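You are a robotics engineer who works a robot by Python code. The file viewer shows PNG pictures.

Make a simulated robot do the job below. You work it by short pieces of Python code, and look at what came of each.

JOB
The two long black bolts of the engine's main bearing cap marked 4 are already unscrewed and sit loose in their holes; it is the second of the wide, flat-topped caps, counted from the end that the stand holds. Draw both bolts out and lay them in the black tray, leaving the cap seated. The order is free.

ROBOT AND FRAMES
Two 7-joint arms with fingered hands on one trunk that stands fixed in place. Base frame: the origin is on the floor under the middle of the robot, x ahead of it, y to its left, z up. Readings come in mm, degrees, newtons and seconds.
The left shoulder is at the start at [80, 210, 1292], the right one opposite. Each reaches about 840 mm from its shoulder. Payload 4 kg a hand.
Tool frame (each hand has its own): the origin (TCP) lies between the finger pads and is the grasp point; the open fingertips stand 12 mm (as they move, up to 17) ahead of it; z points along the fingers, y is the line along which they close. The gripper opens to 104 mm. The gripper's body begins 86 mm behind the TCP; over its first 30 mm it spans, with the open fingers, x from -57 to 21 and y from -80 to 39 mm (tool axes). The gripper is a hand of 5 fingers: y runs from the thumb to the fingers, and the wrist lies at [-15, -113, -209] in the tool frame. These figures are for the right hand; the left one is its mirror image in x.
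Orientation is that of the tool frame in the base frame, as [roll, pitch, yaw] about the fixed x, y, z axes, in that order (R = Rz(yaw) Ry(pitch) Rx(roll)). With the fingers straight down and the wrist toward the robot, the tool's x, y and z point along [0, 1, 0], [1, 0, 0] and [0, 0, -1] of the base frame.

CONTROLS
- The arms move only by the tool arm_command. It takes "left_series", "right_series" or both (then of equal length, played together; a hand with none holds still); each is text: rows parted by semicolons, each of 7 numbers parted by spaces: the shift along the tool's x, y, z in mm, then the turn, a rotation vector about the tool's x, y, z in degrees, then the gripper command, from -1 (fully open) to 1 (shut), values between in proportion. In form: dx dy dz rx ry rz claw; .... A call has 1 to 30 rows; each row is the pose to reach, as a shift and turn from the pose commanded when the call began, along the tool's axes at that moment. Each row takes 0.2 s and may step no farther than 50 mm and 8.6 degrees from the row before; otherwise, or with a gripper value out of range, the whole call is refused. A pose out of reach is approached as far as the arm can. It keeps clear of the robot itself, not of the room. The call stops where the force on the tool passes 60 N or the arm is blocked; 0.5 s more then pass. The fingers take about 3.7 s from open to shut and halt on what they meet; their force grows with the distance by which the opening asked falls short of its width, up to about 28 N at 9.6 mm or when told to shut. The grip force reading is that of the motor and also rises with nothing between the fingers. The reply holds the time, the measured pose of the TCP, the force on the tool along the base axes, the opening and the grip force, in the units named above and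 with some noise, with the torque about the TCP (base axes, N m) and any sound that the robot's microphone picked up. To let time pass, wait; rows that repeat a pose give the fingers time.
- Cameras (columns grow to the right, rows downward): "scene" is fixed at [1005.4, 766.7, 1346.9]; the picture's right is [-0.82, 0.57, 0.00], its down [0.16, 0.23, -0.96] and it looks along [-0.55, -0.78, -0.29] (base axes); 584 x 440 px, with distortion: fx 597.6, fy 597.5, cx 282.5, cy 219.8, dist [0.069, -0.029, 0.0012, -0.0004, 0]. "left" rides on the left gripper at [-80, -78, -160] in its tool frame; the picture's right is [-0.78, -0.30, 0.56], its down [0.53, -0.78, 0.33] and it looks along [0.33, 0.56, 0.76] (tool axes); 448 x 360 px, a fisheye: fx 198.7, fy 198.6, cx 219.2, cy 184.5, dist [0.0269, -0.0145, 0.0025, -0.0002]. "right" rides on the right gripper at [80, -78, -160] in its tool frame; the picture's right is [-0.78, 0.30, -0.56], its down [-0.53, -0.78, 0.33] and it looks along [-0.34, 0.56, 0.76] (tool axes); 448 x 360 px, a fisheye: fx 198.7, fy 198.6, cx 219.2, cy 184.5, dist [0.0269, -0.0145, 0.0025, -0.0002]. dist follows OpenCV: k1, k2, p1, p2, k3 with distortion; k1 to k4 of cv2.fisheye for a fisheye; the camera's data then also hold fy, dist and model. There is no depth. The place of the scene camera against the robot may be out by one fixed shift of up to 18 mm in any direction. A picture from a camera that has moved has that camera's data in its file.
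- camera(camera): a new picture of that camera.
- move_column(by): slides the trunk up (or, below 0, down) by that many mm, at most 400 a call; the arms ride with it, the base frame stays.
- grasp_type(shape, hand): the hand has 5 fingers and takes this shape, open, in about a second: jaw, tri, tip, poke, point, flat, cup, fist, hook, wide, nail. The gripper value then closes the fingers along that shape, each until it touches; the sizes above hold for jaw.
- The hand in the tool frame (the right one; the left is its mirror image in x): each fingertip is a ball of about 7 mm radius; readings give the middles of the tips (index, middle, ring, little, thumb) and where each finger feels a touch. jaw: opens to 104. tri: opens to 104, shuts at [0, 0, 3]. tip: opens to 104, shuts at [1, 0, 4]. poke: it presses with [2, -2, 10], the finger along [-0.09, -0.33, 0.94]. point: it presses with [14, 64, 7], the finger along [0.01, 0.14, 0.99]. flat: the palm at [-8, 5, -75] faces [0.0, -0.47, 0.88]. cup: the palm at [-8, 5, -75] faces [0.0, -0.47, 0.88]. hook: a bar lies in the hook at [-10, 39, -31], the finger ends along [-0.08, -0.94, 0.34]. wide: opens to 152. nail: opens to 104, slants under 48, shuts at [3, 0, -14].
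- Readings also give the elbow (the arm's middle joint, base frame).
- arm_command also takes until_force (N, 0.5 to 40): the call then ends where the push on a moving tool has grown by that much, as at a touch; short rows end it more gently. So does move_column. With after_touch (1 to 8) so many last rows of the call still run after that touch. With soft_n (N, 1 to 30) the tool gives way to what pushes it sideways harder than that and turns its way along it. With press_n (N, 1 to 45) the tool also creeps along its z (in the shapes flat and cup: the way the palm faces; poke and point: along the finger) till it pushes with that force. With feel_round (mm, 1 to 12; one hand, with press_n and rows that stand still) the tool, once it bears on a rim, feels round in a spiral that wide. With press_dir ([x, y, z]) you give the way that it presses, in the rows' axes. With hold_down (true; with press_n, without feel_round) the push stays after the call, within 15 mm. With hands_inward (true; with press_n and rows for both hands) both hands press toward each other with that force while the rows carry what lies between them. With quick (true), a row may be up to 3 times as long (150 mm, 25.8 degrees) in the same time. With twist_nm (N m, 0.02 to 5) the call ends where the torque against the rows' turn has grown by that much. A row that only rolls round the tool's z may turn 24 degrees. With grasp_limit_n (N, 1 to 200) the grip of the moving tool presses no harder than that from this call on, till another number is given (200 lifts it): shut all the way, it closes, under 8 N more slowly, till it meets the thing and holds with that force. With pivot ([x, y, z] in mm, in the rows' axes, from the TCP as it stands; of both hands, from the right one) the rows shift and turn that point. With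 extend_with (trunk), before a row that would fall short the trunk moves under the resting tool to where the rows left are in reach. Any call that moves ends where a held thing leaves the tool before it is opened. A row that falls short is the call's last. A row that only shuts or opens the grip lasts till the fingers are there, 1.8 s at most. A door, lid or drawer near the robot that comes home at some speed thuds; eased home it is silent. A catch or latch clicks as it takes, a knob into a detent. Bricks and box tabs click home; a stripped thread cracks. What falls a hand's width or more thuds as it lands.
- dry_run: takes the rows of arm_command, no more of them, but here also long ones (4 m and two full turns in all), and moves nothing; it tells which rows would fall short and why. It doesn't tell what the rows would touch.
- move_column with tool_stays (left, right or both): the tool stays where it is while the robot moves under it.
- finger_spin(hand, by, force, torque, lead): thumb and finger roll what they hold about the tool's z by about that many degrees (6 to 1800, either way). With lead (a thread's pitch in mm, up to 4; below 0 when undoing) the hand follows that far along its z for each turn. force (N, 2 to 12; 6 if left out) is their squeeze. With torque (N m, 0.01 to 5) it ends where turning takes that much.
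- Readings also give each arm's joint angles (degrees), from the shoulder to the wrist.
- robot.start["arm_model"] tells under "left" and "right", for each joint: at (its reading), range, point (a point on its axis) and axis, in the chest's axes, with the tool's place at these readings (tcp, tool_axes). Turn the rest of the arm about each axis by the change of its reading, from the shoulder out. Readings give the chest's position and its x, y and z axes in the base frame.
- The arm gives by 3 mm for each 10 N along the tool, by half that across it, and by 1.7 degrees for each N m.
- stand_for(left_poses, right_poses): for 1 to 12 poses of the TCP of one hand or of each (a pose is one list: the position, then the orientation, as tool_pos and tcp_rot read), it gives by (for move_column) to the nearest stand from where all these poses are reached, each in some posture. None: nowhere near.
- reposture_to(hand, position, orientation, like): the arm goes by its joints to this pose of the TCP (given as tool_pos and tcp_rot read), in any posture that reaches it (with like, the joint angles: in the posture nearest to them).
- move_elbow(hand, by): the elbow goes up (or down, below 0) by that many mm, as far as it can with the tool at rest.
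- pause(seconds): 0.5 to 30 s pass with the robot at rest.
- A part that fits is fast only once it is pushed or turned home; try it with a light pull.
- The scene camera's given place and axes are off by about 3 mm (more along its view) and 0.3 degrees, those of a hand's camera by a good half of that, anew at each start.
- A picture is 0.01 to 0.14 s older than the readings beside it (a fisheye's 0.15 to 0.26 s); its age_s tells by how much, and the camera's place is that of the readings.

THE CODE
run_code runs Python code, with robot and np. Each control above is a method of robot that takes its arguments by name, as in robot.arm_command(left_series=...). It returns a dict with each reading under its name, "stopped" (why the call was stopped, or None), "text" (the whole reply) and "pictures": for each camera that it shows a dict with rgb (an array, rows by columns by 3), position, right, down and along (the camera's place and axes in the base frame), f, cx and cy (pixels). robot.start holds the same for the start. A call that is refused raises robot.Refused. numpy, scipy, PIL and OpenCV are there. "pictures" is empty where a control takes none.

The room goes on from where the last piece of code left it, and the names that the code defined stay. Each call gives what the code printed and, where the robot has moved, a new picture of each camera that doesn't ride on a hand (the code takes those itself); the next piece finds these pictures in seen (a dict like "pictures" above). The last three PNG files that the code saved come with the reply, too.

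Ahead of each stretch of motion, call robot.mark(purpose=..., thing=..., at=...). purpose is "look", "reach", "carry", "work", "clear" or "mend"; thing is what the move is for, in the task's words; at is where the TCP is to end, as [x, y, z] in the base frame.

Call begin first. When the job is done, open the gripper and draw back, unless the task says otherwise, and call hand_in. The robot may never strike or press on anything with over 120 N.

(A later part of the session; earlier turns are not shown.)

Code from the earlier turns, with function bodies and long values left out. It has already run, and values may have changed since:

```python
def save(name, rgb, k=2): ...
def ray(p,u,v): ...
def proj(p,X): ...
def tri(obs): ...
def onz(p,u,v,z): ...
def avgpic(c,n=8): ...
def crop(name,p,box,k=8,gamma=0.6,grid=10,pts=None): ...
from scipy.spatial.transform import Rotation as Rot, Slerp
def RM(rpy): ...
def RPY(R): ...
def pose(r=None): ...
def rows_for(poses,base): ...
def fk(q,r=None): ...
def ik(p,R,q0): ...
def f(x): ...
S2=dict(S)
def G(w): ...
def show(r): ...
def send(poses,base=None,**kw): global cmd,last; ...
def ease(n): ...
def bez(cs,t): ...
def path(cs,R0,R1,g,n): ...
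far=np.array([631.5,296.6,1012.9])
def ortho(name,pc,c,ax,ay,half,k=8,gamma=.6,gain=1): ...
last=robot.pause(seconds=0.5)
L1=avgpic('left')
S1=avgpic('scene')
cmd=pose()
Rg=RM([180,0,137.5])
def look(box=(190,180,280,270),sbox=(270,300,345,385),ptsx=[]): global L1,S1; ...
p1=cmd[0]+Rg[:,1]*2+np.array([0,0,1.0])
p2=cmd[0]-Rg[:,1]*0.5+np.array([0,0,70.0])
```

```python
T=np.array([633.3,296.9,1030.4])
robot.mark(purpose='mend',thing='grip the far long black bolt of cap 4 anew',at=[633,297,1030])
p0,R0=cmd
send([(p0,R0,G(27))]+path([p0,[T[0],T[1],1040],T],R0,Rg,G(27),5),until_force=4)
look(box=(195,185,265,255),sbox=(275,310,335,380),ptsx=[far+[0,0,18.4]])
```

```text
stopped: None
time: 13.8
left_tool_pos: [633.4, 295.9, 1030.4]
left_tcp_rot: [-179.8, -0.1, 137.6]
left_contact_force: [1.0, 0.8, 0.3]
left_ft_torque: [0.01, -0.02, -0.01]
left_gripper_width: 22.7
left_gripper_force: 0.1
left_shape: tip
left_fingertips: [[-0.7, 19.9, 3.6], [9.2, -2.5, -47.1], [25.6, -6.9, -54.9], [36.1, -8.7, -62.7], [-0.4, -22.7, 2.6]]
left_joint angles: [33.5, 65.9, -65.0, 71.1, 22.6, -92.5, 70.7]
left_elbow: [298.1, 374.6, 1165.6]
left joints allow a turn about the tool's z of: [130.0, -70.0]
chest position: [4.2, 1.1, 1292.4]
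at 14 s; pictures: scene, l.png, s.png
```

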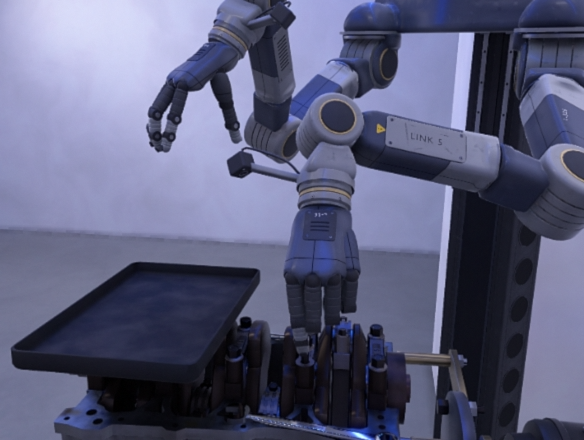

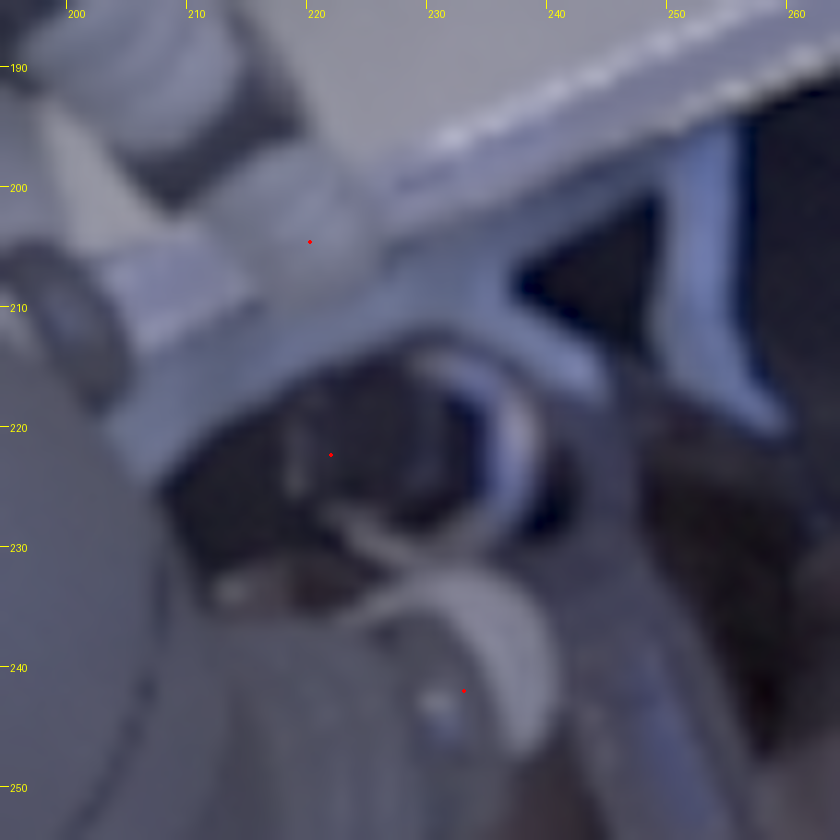

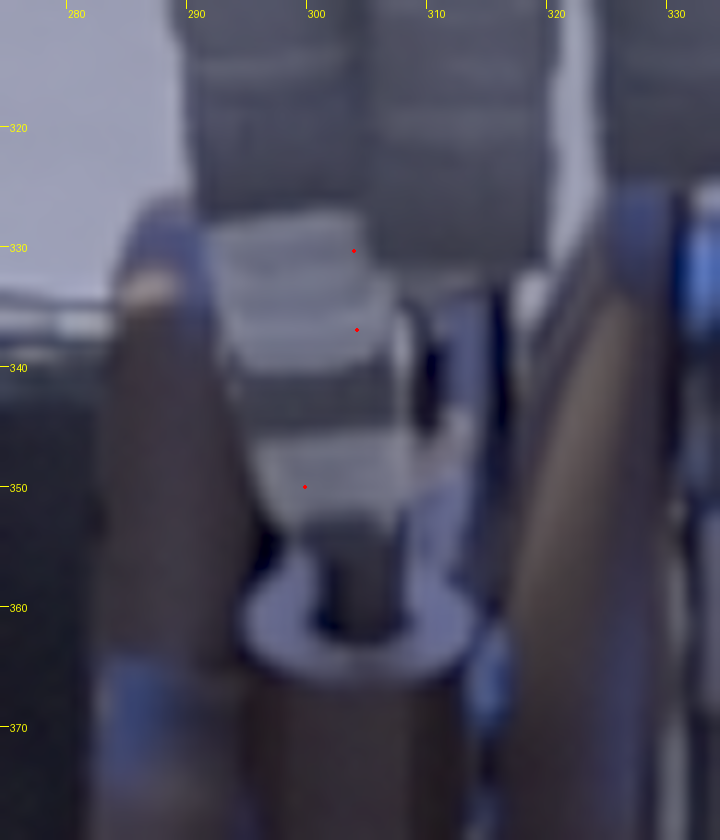

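```python
p1=cmd[0]+Rg[:,1]*0.8+Rg[:,0]*0.7+np.array([0,0,-0.8])
send([(p1,Rg,G(20)),(p1,Rg,1)],grasp_limit_n=24)
look(box=(195,185,265,255),sbox=(275,310,335,380),ptsx=[far+[0,0,18.4]])
```

```text
stopped: None
time: 15.1
left_tool_pos: [632.7, 297.7, 1029.2]
left_tcp_rot: [-179.8, -0.2, 137.6]
left_contact_force: [-1.4, 0.5, 0.5]
left_ft_torque: [0.01, 0.03, 0.04]
left_gripper_width: 15.2
left_gripper_force: 24.0
left_shape: tip
left_fingertips: [[-0.3, 9.3, 2.3], [7.5, -2.6, -52.4], [24.6, -7.3, -59.0], [36.0, -7.3, -65.0], [-1.0, -12.4, 2.5]]
left_touch: [[-2.1, 7.1, 2.1], -, -, -, [0.5, -8.5, 2.0]]
left_joint angles: [33.6, 65.7, -65.2, 71.2, 22.4, -92.3, 70.8]
left_elbow: [294.7, 375.3, 1159.8]
left joints allow a turn about the tool's z of: [130.0, -70.0]
chest position: [4.1, 1.1, 1292.4]
at 15 s; pictures: scene, l.png, s.png
```

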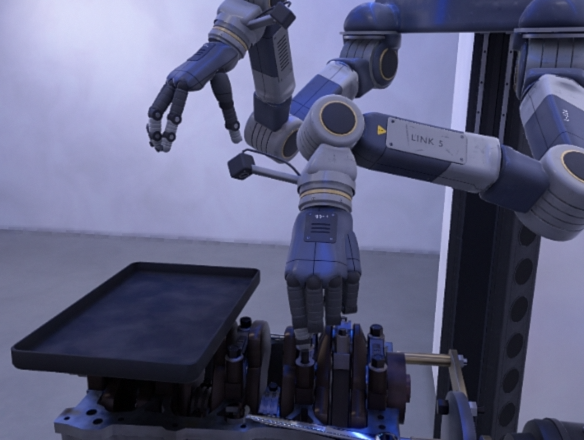

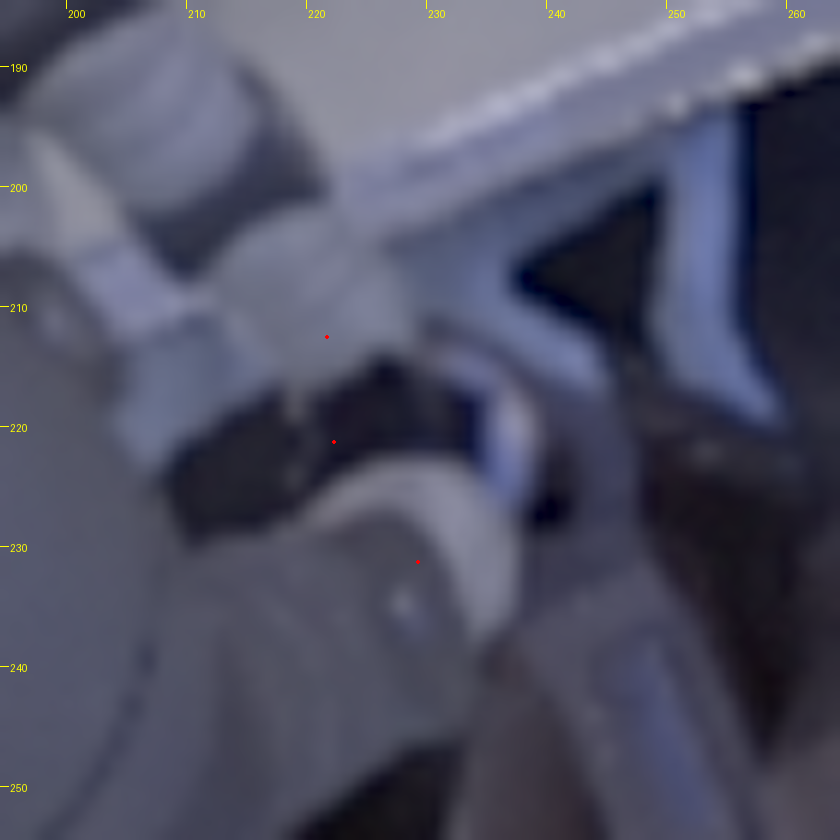

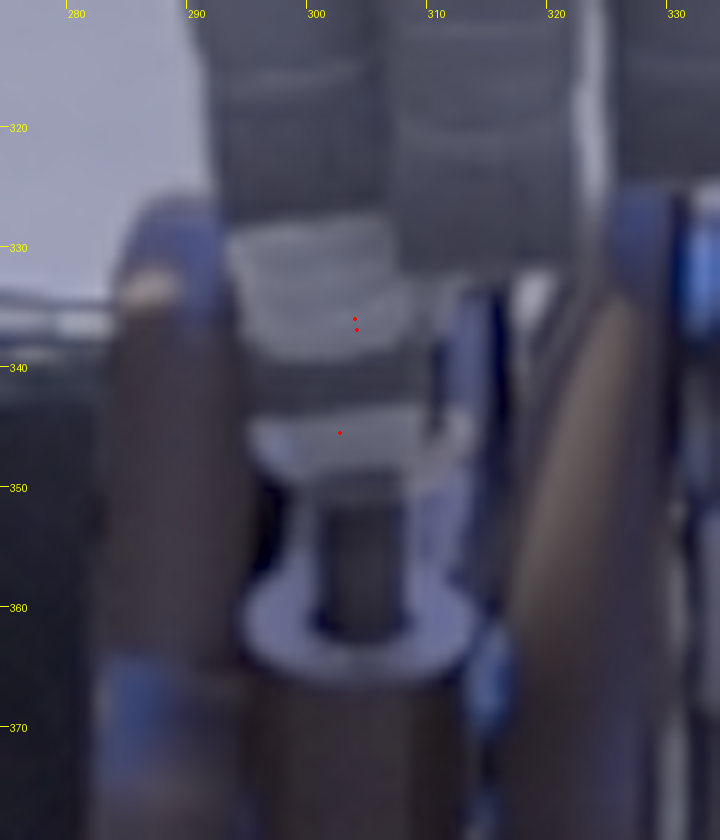

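```python
p2=cmd[0]+np.array([0,0,50.0])
robot.mark(purpose='work',thing='draw the far long black bolt out of cap 4',at=[round(float(x)) for x in p2])
send(path([cmd[0],p2],Rg,Rg,1,8),until_force=12)
look(box=(180,170,300,290),sbox=(250,250,370,390),ptsx=[far])
```

```text
stopped: None
time: 17.7
left_tool_pos: [632.0, 297.8, 1080.3]
left_tcp_rot: [-179.8, -0.1, 137.6]
left_contact_force: [-0.3, 0.1, -0.5]
left_ft_torque: [0.0, -0.02, -0.01]
left_gripper_width: 14.3
left_gripper_force: 24.6
left_shape: tip
left_fingertips: [[-0.4, 11.1, 3.7], [7.3, -2.1, -57.6], [25.8, -3.8, -64.7], [36.7, -6.1, -70.0], [-0.5, -12.0, 1.9]]
left_touch: [[-1.1, 6.7, 0.8], -, -, -, [0.1, -6.9, 2.4]]
left_joint angles: [33.3, 71.2, -62.4, 72.2, 26.0, -97.4, 68.7]
left_elbow: [305.2, 379.6, 1190.4]
left joints allow a turn about the tool's z of: [130.0, -70.0]
chest position: [4.2, 1.2, 1292.3]
at 18 s; pictures: scene, l.png, s.png
```

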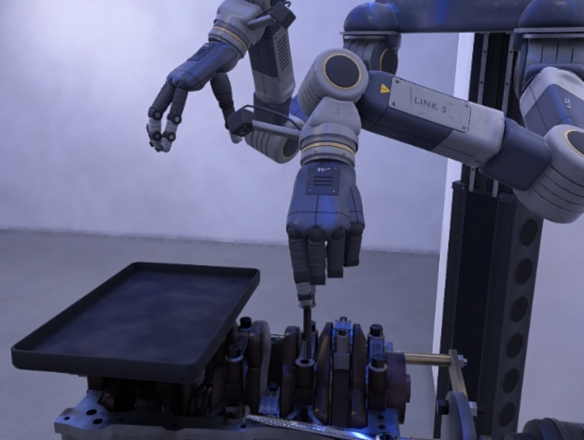

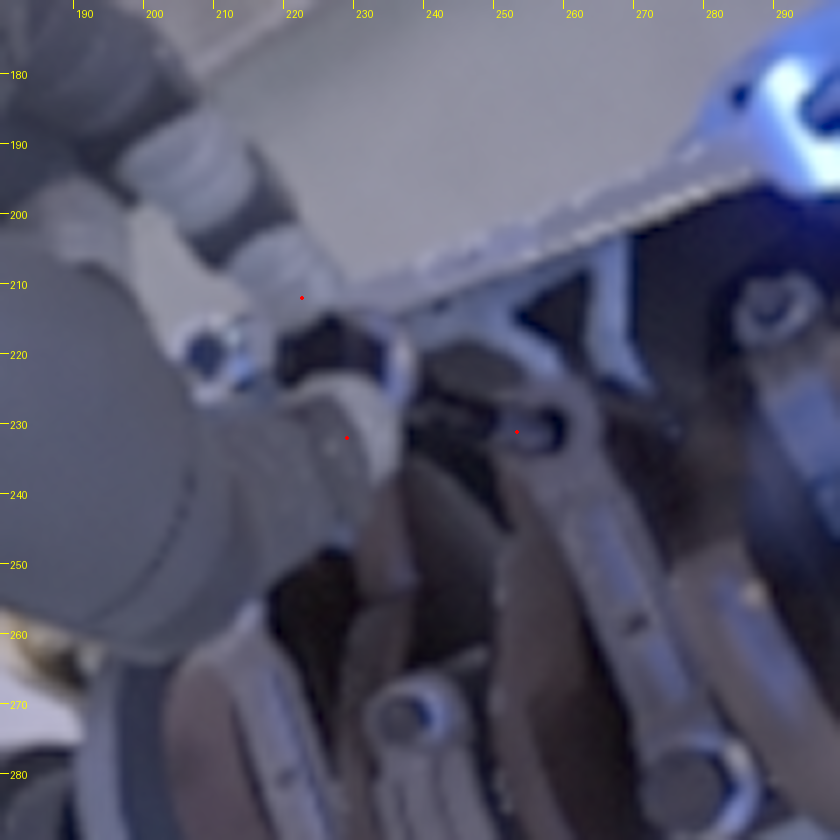

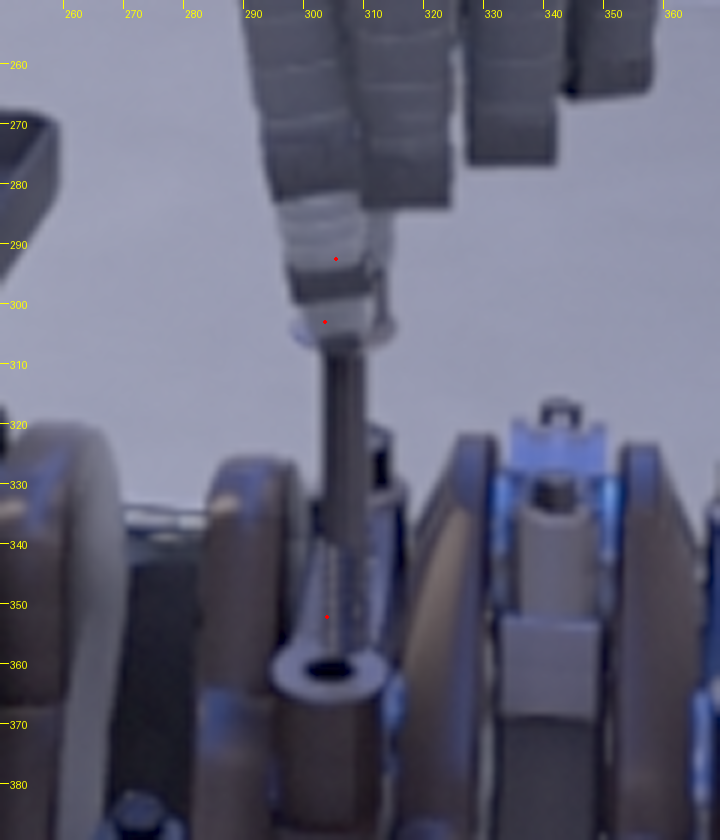

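```python
p,R=pose()
X,e=tri([(S1,306.5,357.5),(L1,255,231.5)]);print(X,e,R.T@(X-p))
C=np.array([733.2,146.6,1031.]);uL=np.array([.7071,.7071,0]);uS=np.array([.7071,-.7071,0]);slope=0.069
def floor(a,b): return C+uL*a+uS*b+np.array([0,0,slope*a])
def Rlay(th): return RM([180,0,45])@Rot.from_euler('y',th,degrees=True).as_matrix()
print(Rlay(35).round(2))
pin=np.array([0,0,2.5]);Lb=73
def laypose(tip,th_b,th_h):
    # tip: centre of the bolt's end; th_b from vertical
    d=uL*np.sin(np.radians(th_b))-np.array([0,0,1])*np.cos(np.radians(th_b))
    R=Rlay(th_h);return tip-d*Lb-R@pin,R
pr=np.array(last['right_tool_pos']);Rr_=RM(last['right_tcp_rot'])
def balls(p,R,s):
    B=[((-80*s,-78,-160),26),((-40*s,-85,-160),12),((15*s,-113,-209),50),((15*s,-75,-150),45),((15*s,-30,-100),45),((15*s,20,-60),42),((0,-55,-20),14),((0,55,-20),16)]
    return [(p+R@np.array(c),r) for c,r in B]
RB=balls(pr,Rr_,-1)
def check(ps,tipt=np.array([2,0,76])):
    q=np.array(last['left_joint angles'])
    for p,R,g in ps:
        q,e=ik(p,R,q);t=p+R@tipt
        cl=min(np.linalg.norm(a-b)-r-s for a,r in balls(p,R,1) for b,s in RB)
        print(p.round(0),'tip',t.round(0),'a,b',round((t-C)@uL),round((t-C)@uS),'q',q.round(0),round(e,1),'clear',round(cl))
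def carry(start,R0,end,R1,n,zc,g=1):
    cs=[start,start+[0,0,zc-start[2]],np.r_[(start[:2]*.6+end[:2]*.4)+uL[:2]*25,zc],np.r_[end[:2]+uL[:2]*10,zc-10],end]
    sl=Slerp([0,1],Rot.from_matrix([R0,R1]));out=[]
    for i,t in enumerate(ease(n)):
        s=np.clip(((i+1)/n-0.12)/0.88,0,1);s=s*s*(3-2*s)
        out.append((bez(cs,t),sl(s).as_matrix(),g))
    return out
tip1=floor(45,-25)+[0,0,3]
e1,R1=laypose(tip1+[0,0,12],35,35)
ps=carry(cmd[0],cmd[1],e1,R1,24,1165)
check(ps)
print(robot.dry_run(left_series=rows_for(ps+[(*laypose(tip1,a,35),1) for a in (35,50,65,80,90)],cmd))['text'])
check([(*laypose(tip1,a,35),1) for a in (35,50,65,80,90)])
```

```text
[ 630.73670604  298.03430825 1006.64316994] [1.2, 1.2] [ 0.96232377 -0.42169525 73.66054257]
[[ 0.58  0.71  0.41]
 [ 0.58 -0.71  0.41]
 [ 0.57  0.   -0.82]]
[ 633.  298. 1081.] tip [ 632.  299. 1005.] a,b 36 -180 q [ 33.  71. -62.  71.  26. -97.  68.] 0.0 clear 98
[ 633.  298. 1086.] tip [ 632.  299. 1010.] a,b 36 -180 q [ 33.  72. -62.  71.  26. -97.  68.] 0.0 clear 96
[ 634.  298. 1093.] tip [ 632.  299. 1017.] a,b 36 -179 q [ 32.  73. -62.  71.  27. -98.  68.] 0.0 clear 93
[ 635.  297. 1102.] tip [ 633.  299. 1026.] a,b 37 -178 q [ 32.  74. -61.  71.  27. -98.  67.] 0.0 clear 90
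[ 637.  295. 1112.] tip [ 635.  298. 1036.] a,b 38 -176 q [ 32.  75. -61.  71.  28. -98.  65.] 0.0 clear 86
[ 640.  293. 1122.] tip [ 639.  297. 1046.] a,b 40 -173 q [ 32.  76. -61.  71.  28. -98.  63.] 0.0 clear 81
[ 644.  289. 1131.] tip [ 643.  295. 1055.] a,b 41 -169 q [ 31.  77. -61.  71.  29. -97.  60.] 0.0 clear 76
[ 650.  283. 1139.] tip [ 649.  292. 1063.] a,b 44 -162 q [ 31.  79. -62.  70.  30. -95.  56.] 0.0 clear 71
[ 656.  276. 1145.] tip [ 657.  288. 1070.] a,b 46 -154 q [ 30.  80. -63.  70.  30. -93.  52.] 0.0 clear 65
[ 664.  267. 1150.] tip [ 666.  282. 1075.] a,b 48 -144 q [ 30.  80. -63.  70.  31. -91.  47.] 0.0 clear 59
[ 672.  257. 1153.] tip [ 675.  275. 1079.] a,b 50 -132 q [ 29.  81. -64.  69.  32. -88.  42.] 0.0 clear 53
[ 680.  245. 1154.] tip [ 686.  266. 1081.] a,b 51 -118 q [ 28.  81. -65.  69.  33. -85.  37.] 0.0 clear 47
[ 688.  233. 1153.] tip [ 696.  257. 1082.] a,b 52 -104 q [ 27.  82. -66.  68.  34. -81.  32.] 0.0 clear 42
[ 696.  220. 1151.] tip [ 706.  247. 1081.] a,b 52 -90 q [ 26.  82. -67.  67.  35. -78.  27.] 0.0 clear 38
[ 702.  208. 1148.] tip [ 716.  237. 1079.] a,b 51 -76 q [ 26.  82. -68.  67.  36. -75.  21.] 0.0 clear 35
[ 708.  197. 1144.] tip [ 724.  227. 1076.] a,b 51 -63 q [ 25.  82. -69.  66.  37. -71.  16.] 0.0 clear 34
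[ 712.  188. 1139.] tip [ 731.  219. 1073.] a,b 50 -52 q [ 25.  81. -70.  66.  39. -68.  10.] 0.0 clear 34
[ 715.  180. 1134.] tip [ 737.  212. 1068.] a,b 49 -43 q [ 25.  81. -70.  66.  40. -66.   4.] 0.0 clear 37
[ 717.  174. 1128.] tip [ 742.  206. 1064.] a,b 48 -36 q [ 25.  80. -71.  66.  42. -63.  -1.] 0.0 clear 40
[ 717.  170. 1123.] tip [ 745.  202. 1060.] a,b 48 -31 q [ 25.  80. -72.  66.  44. -61.  -6.] 0.0 clear 44
[ 717.  168. 1118.] tip [ 747.  200. 1056.] a,b 47 -28 q [ 26.  80. -72.  66.  45. -60. -10.] 0.0 clear 48
[ 717.  166. 1114.] tip [ 748.  198. 1053.] a,b 47 -26 q [ 26.  79. -73.  66.  46. -59. -13.] 0.0 clear 51
[ 717.  166. 1112.] tip [ 749.  198. 1051.] a,b 47 -25 q [ 27.  79. -73.  66.  47. -58. -15.] 0.0 clear 54
[ 717.  165. 1111.] tip [ 749.  197. 1050.] a,b 47 -25 q [ 27.  79. -73.  66.  48. -58. -16.] 0.0 clear 55
every row is in reach
left fingertips at the last pose, as now bent (base frame): [[703.0, 136.0, 1037.0], [674.0, 126.0, 1092.0], [679.0, 135.0, 1108.0], [683.0, 141.0, 1119.0], [687.0, 153.0, 1038.0]]
[ 717.  165. 1099.] tip [ 749.  197. 1038.] a,b 47 -25 q [ 27.  77. -72.  66.  46. -57. -16.] 0.0 clear 62
[ 707.  156. 1086.] tip [ 739.  188. 1025.] a,b 33 -25 q [ 27.  75. -74.  69.  43. -57. -13.] 0.0 clear 60
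[ 700.  148. 1070.] tip [ 732.  180. 1009.] a,b 23 -25 q [ 27.  73. -75.  70.  41. -57. -11.] 0.0 clear 65
[ 695.  144. 1052.] tip [727. 176. 991.] a,b 17 -25 q [ 27.  71. -76.  71.  38. -56.  -9.] 0.0 clear 77
[ 695.  143. 1039.] tip [727. 175. 978.] a,b 16 -25 q [ 27.  70. -77.  70.  37. -55.  -8.] 0.0 clear 88
at 18 s; pictures: scene
```

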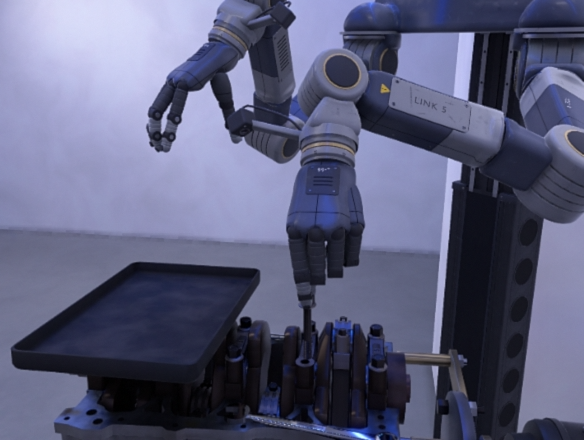

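```python
Lb=71
tip1=floor(42,-25)+[0,0,3]
e1,R1=laypose(tip1+[0,0,13],35,35)
robot.mark(purpose='carry',thing='far long black bolt to the black tray',at=[round(float(x)) for x in laypose(tip1,88,35)[0]])
send(carry(cmd[0],cmd[1],e1,R1,22,1163))
p,R=pose()
look(box=(180,170,300,290),sbox=(110,220,260,350),ptsx=[p+R@[1,-.4,73.7],tip1])
```

```text
stopped: None
time: 22.4
left_tool_pos: [714.1, 165.2, 1109.9]
left_tcp_rot: [179.7, -35.0, 45.3]
left_contact_force: [0.8, 0.1, -0.7]
left_ft_torque: [-0.01, 0.03, 0.02]
left_gripper_width: 14.1
left_gripper_force: 24.3
left_shape: tip
left_fingertips: [[-0.4, 11.1, 3.7], [7.3, -2.1, -57.6], [25.8, -3.8, -64.7], [36.7, -6.1, -70.0], [-1.4, -11.9, 2.1]]
left_touch: [[-0.3, 7.0, 2.9], -, -, -, [-1.5, -7.1, 1.8]]
left_joint angles: [27.3, 78.2, -72.2, 68.2, 46.1, -58.7, -14.8]
left_elbow: [332.0, 362.2, 1227.1]
left joints allow a turn about the tool's z of: [70.0, -80.0]
chest position: [4.5, 1.3, 1292.0]
at 22 s; pictures: scene, l.png, s.png
```

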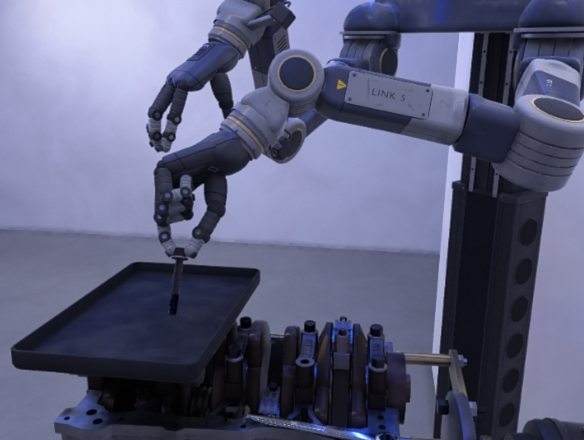

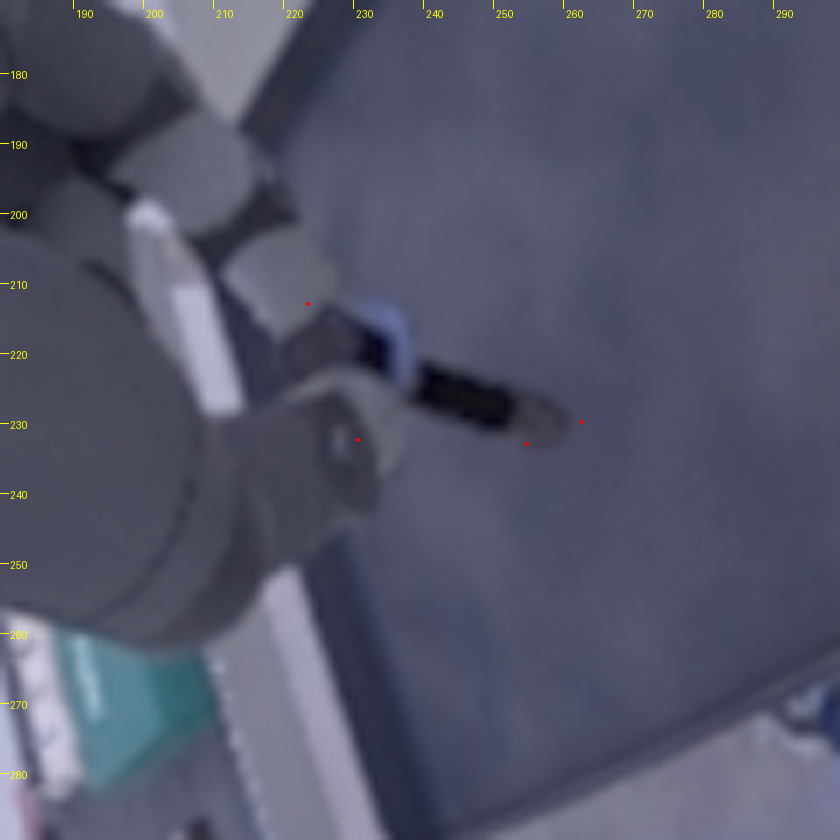

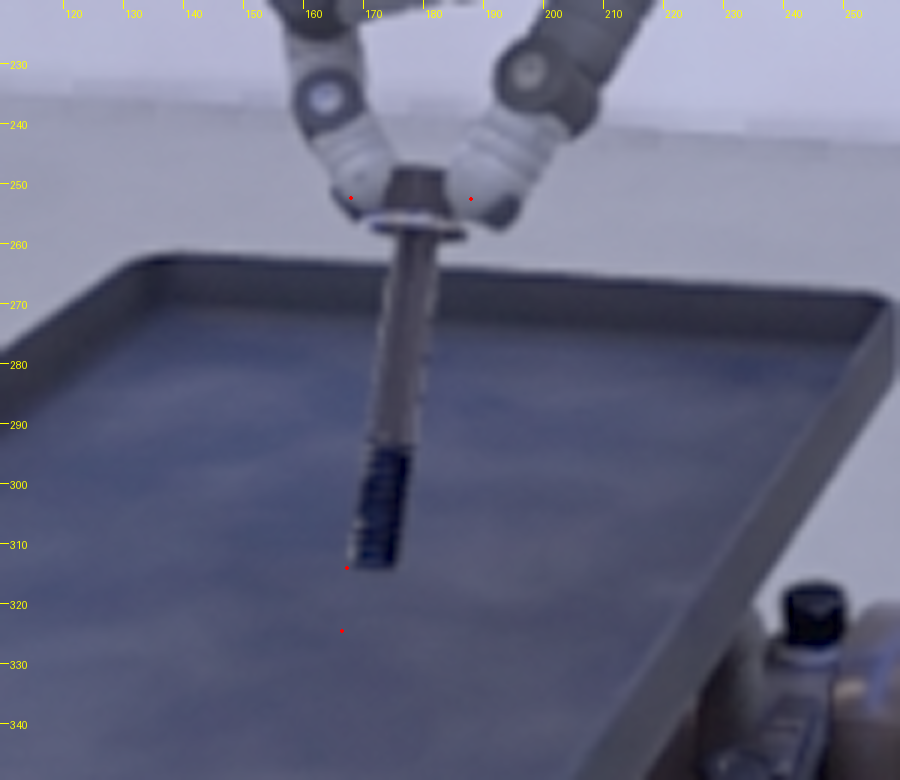

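```python
p,R=pose()
Xt,e=tri([(S1,171.8,314),(L1,257.5,230.3)]);Xh,e2=tri([(S1,179,247.5),(L1,224.5,219)])
print(Xt,e,Xh,e2,np.linalg.norm(Xt-Xh),'tilt',np.degrees(np.arctan2((Xt-Xh)@uL,-(Xt-Xh)[2])),R.T@(Xt-p))
fz=floor((Xt-C)@uL,0)[2];print('floor',fz)
dz=Xt[2]-2-fz+3
p0,R0=cmd
send([(p0-np.array([0,0,dz])*t,R0,1) for t in np.linspace(.2,1,5)],until_force=1.5)
p,R=pose()
look(box=(180,170,300,290),sbox=(110,220,260,350),ptsx=[Xt-[0,0,dz]])
```

```text
[ 739.04340544  192.08568741 1048.33614308] [1.8, 1.8] [ 711.02981761  161.39975784 1111.30364058] [0.3, 0.3] 75.44065958239338 tilt 33.391763652024395 [-5.2852386  -1.55560935 71.44766248]
floor 1033.5043413072526
stopped: None
time: 23.9
left_tool_pos: [715.7, 163.4, 1095.9]
left_tcp_rot: [179.5, -35.0, 45.5]
left_contact_force: [0.1, -0.8, -0.9]
left_ft_torque: [-0.02, -0.02, 0.0]
left_gripper_width: 14.1
left_gripper_force: 24.4
left_shape: tip
left_fingertips: [[-0.4, 11.1, 3.7], [7.3, -2.1, -57.6], [25.8, -3.8, -64.7], [36.7, -6.1, -70.0], [-1.4, -11.9, 2.1]]
left_touch: [[-1.2, 6.4, 2.8], -, -, -, [-0.7, -7.5, 1.8]]
left_joint angles: [27.4, 77.5, -74.1, 67.8, 45.6, -56.8, -13.7]
left_elbow: [328.4, 361.4, 1220.9]
left joints allow a turn about the tool's z of: [70.0, -80.0]
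chest position: [5.2, 2.4, 1293.0]
at 24 s; pictures: scene, l.png, s.png
```

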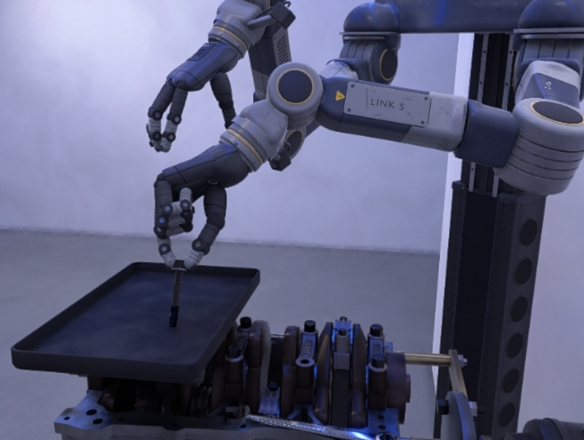

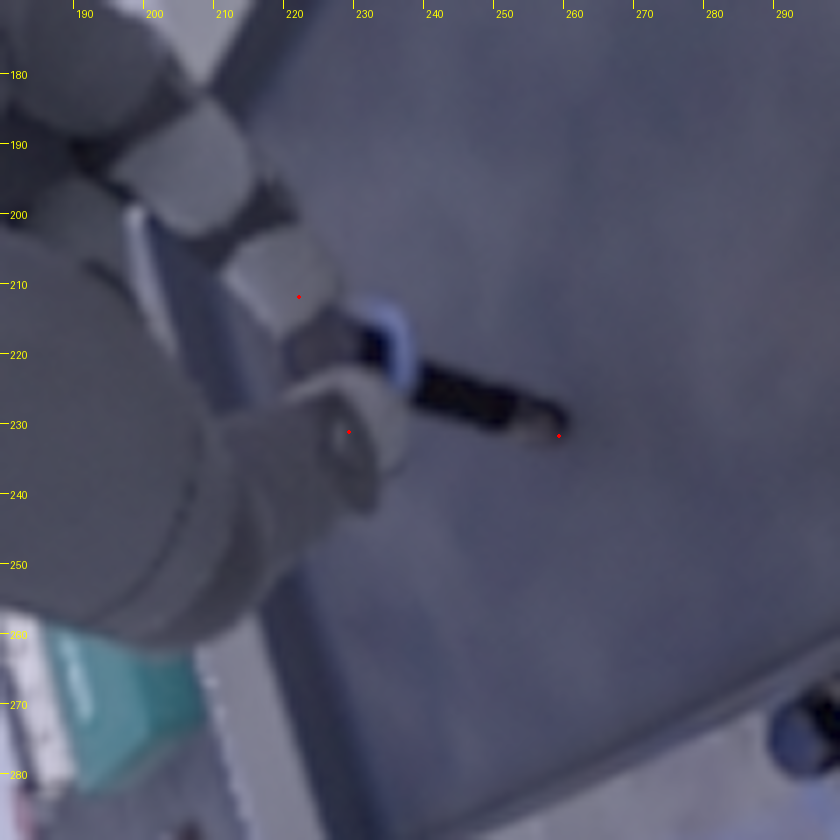

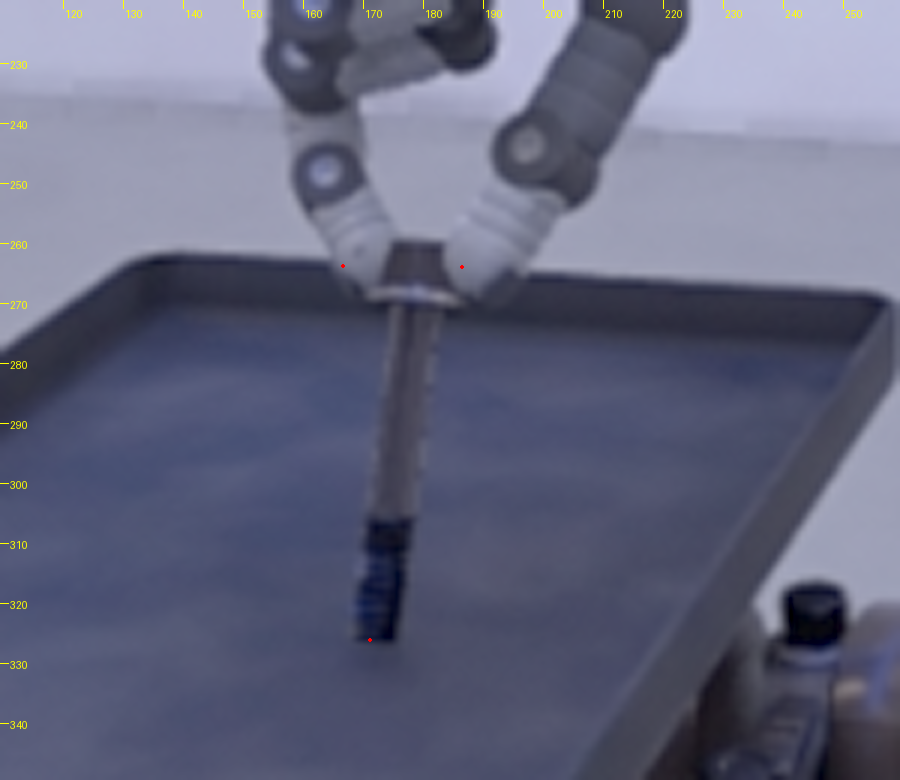

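```python
crop('l.png',L1,(130,0,448,360),3,grid=20,pts=proj(L1,[floor(a,b)+[0,0,13] for a in np.linspace(-150,150,16) for b in (-94,94)]+[floor(a,b)+[0,0,13] for a in (-150,150) for b in np.linspace(-94,94,10)]+[floor(a,b) for a in np.linspace(-146,146,16) for b in (-90,90)]))
crop('s.png',S1,(0,250,280,400),5,grid=20,pts=proj(S1,[floor(a,b)+[0,0,13] for a in np.linspace(-150,150,16) for b in (-94,94)]+[floor(a,b)+[0,0,13] for a in (-150,150) for b in np.linspace(-94,94,10)]+[floor(a,90) for a in np.linspace(-146,146,16)]+[floor(-146,b) for b in np.linspace(-90,90,10)]))
```

```text
at 24 s; pictures: l.png, s.png
```

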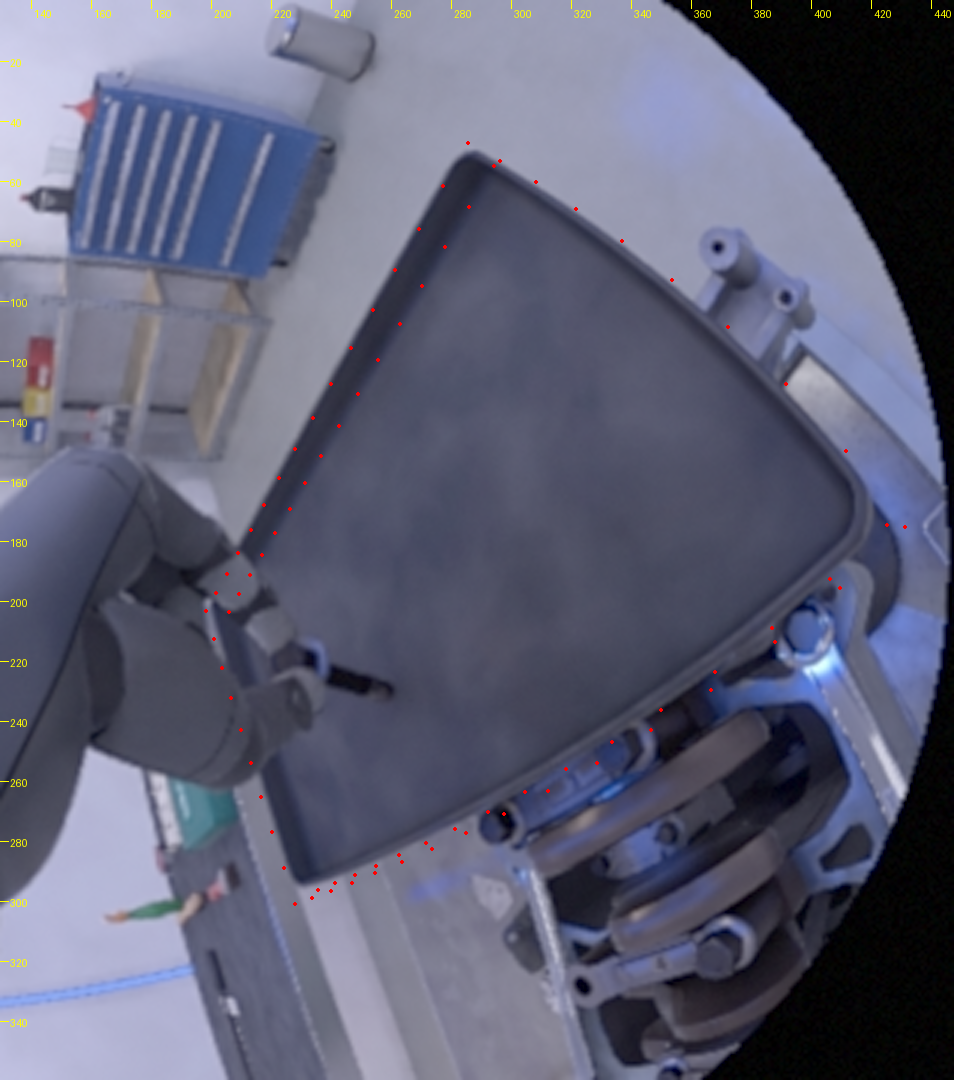

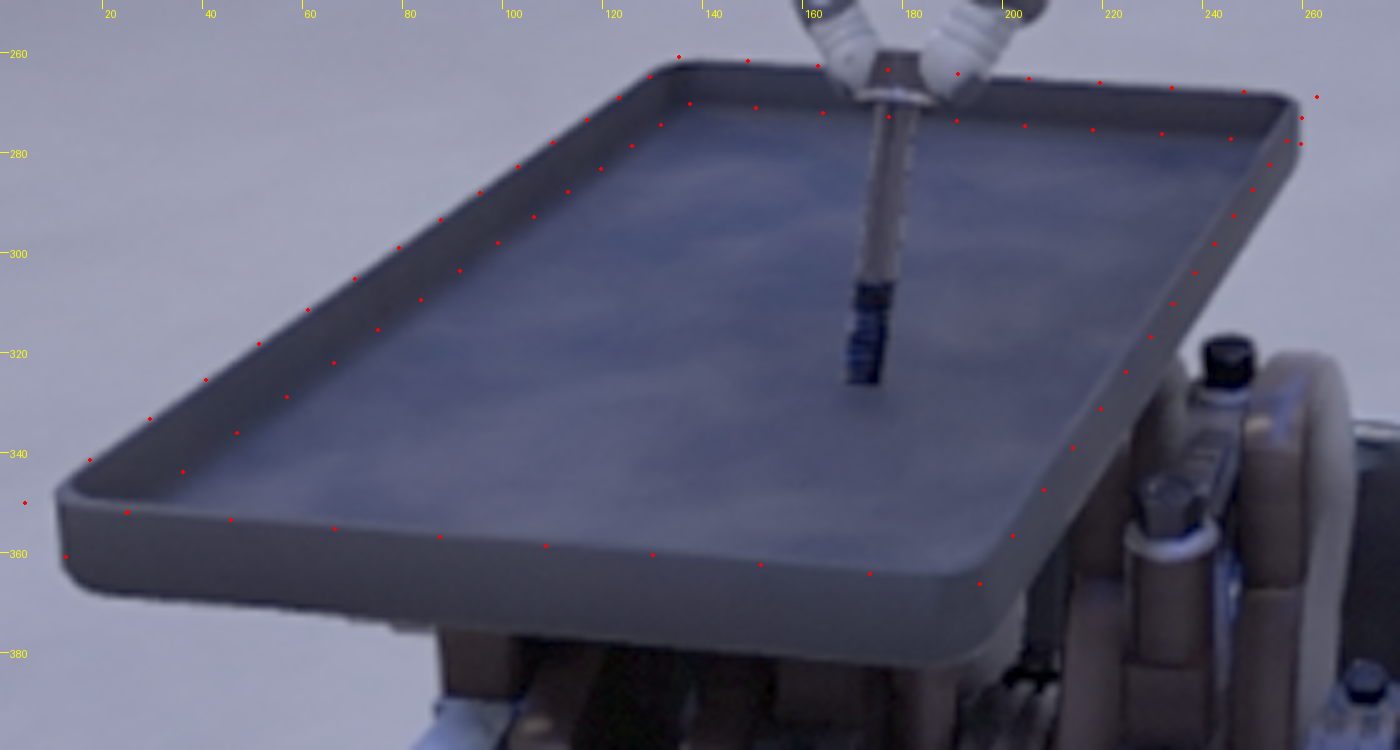

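```python
def dvec(th): return uL*np.sin(np.radians(th))-np.array([0,0,1])*np.cos(np.radians(th))
p0,R0=cmd
tipc=p0+R0@pin+dvec(33)*70-np.array([0,0,2.5])
ths=np.linspace(33,76,10)
send([(tipc-dvec(t)*70-R0@pin,R0,1) for t in ths],until_force=4,grasp_limit_n=12)
look(box=(170,170,290,290),sbox=(110,230,260,360))
```

```text
stopped: None
time: 26.6
left_tool_pos: [694.6, 142.0, 1050.1]
left_tcp_rot: [179.6, -35.1, 45.4]
left_contact_force: [0.4, -0.5, -0.2]
left_ft_torque: [0.04, -0.01, -0.02]
left_gripper_width: 15.0
left_gripper_force: 12.0
left_shape: tip
left_fingertips: [[-0.4, 11.9, 3.1], [7.3, -2.1, -57.6], [25.8, -3.8, -64.7], [36.7, -6.1, -70.0], [-1.0, -12.5, 1.3]]
left_touch: [[-1.2, 7.7, 3.2], -, -, -, [-0.6, -5.2, 2.0]]
left_joint angles: [27.4, 71.5, -77.0, 72.2, 37.6, -55.9, -7.2]
left_elbow: [322.3, 361.3, 1192.9]
left joints allow a turn about the tool's z of: [80.0, -80.0]
chest position: [5.0, 2.3, 1293.0]
at 27 s; pictures: scene, l.png, s.png
```

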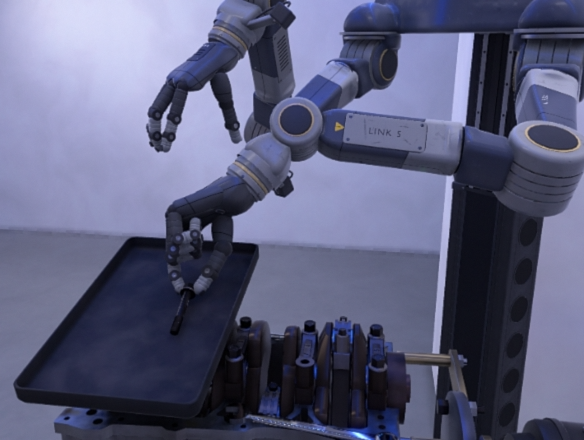

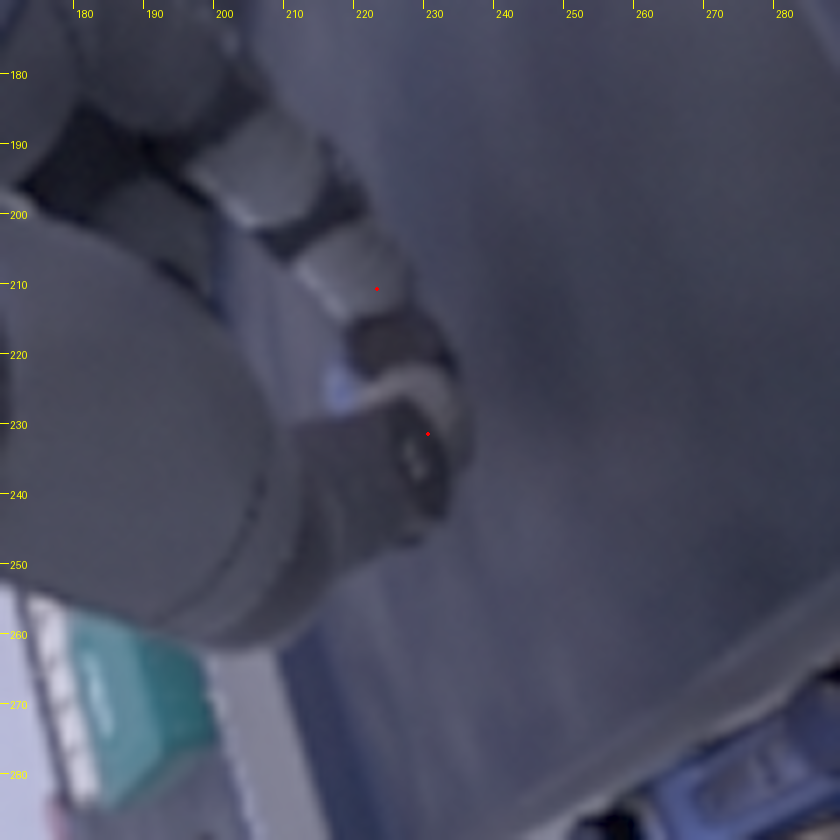

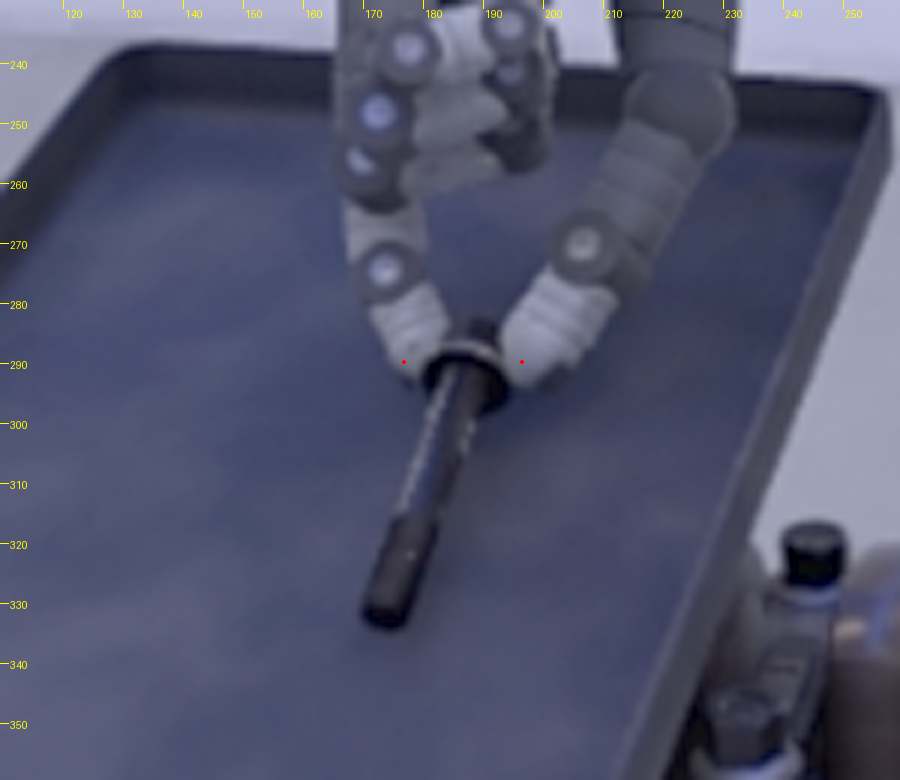

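```python
S3=avgpic('scene',8);S3['position']=S2['position'];L3=avgpic('left',6);R3=avgpic('right',6)
crop('s.png',S3,(0,225,280,440),5,grid=20,gamma=.5)
crop('l.png',L3,(130,0,448,360),3,grid=20)
crop('r.png',R3,(0,40,220,240),5,grid=20)
```

```text
at 27 s; pictures: s.png, l.png, r.png
```

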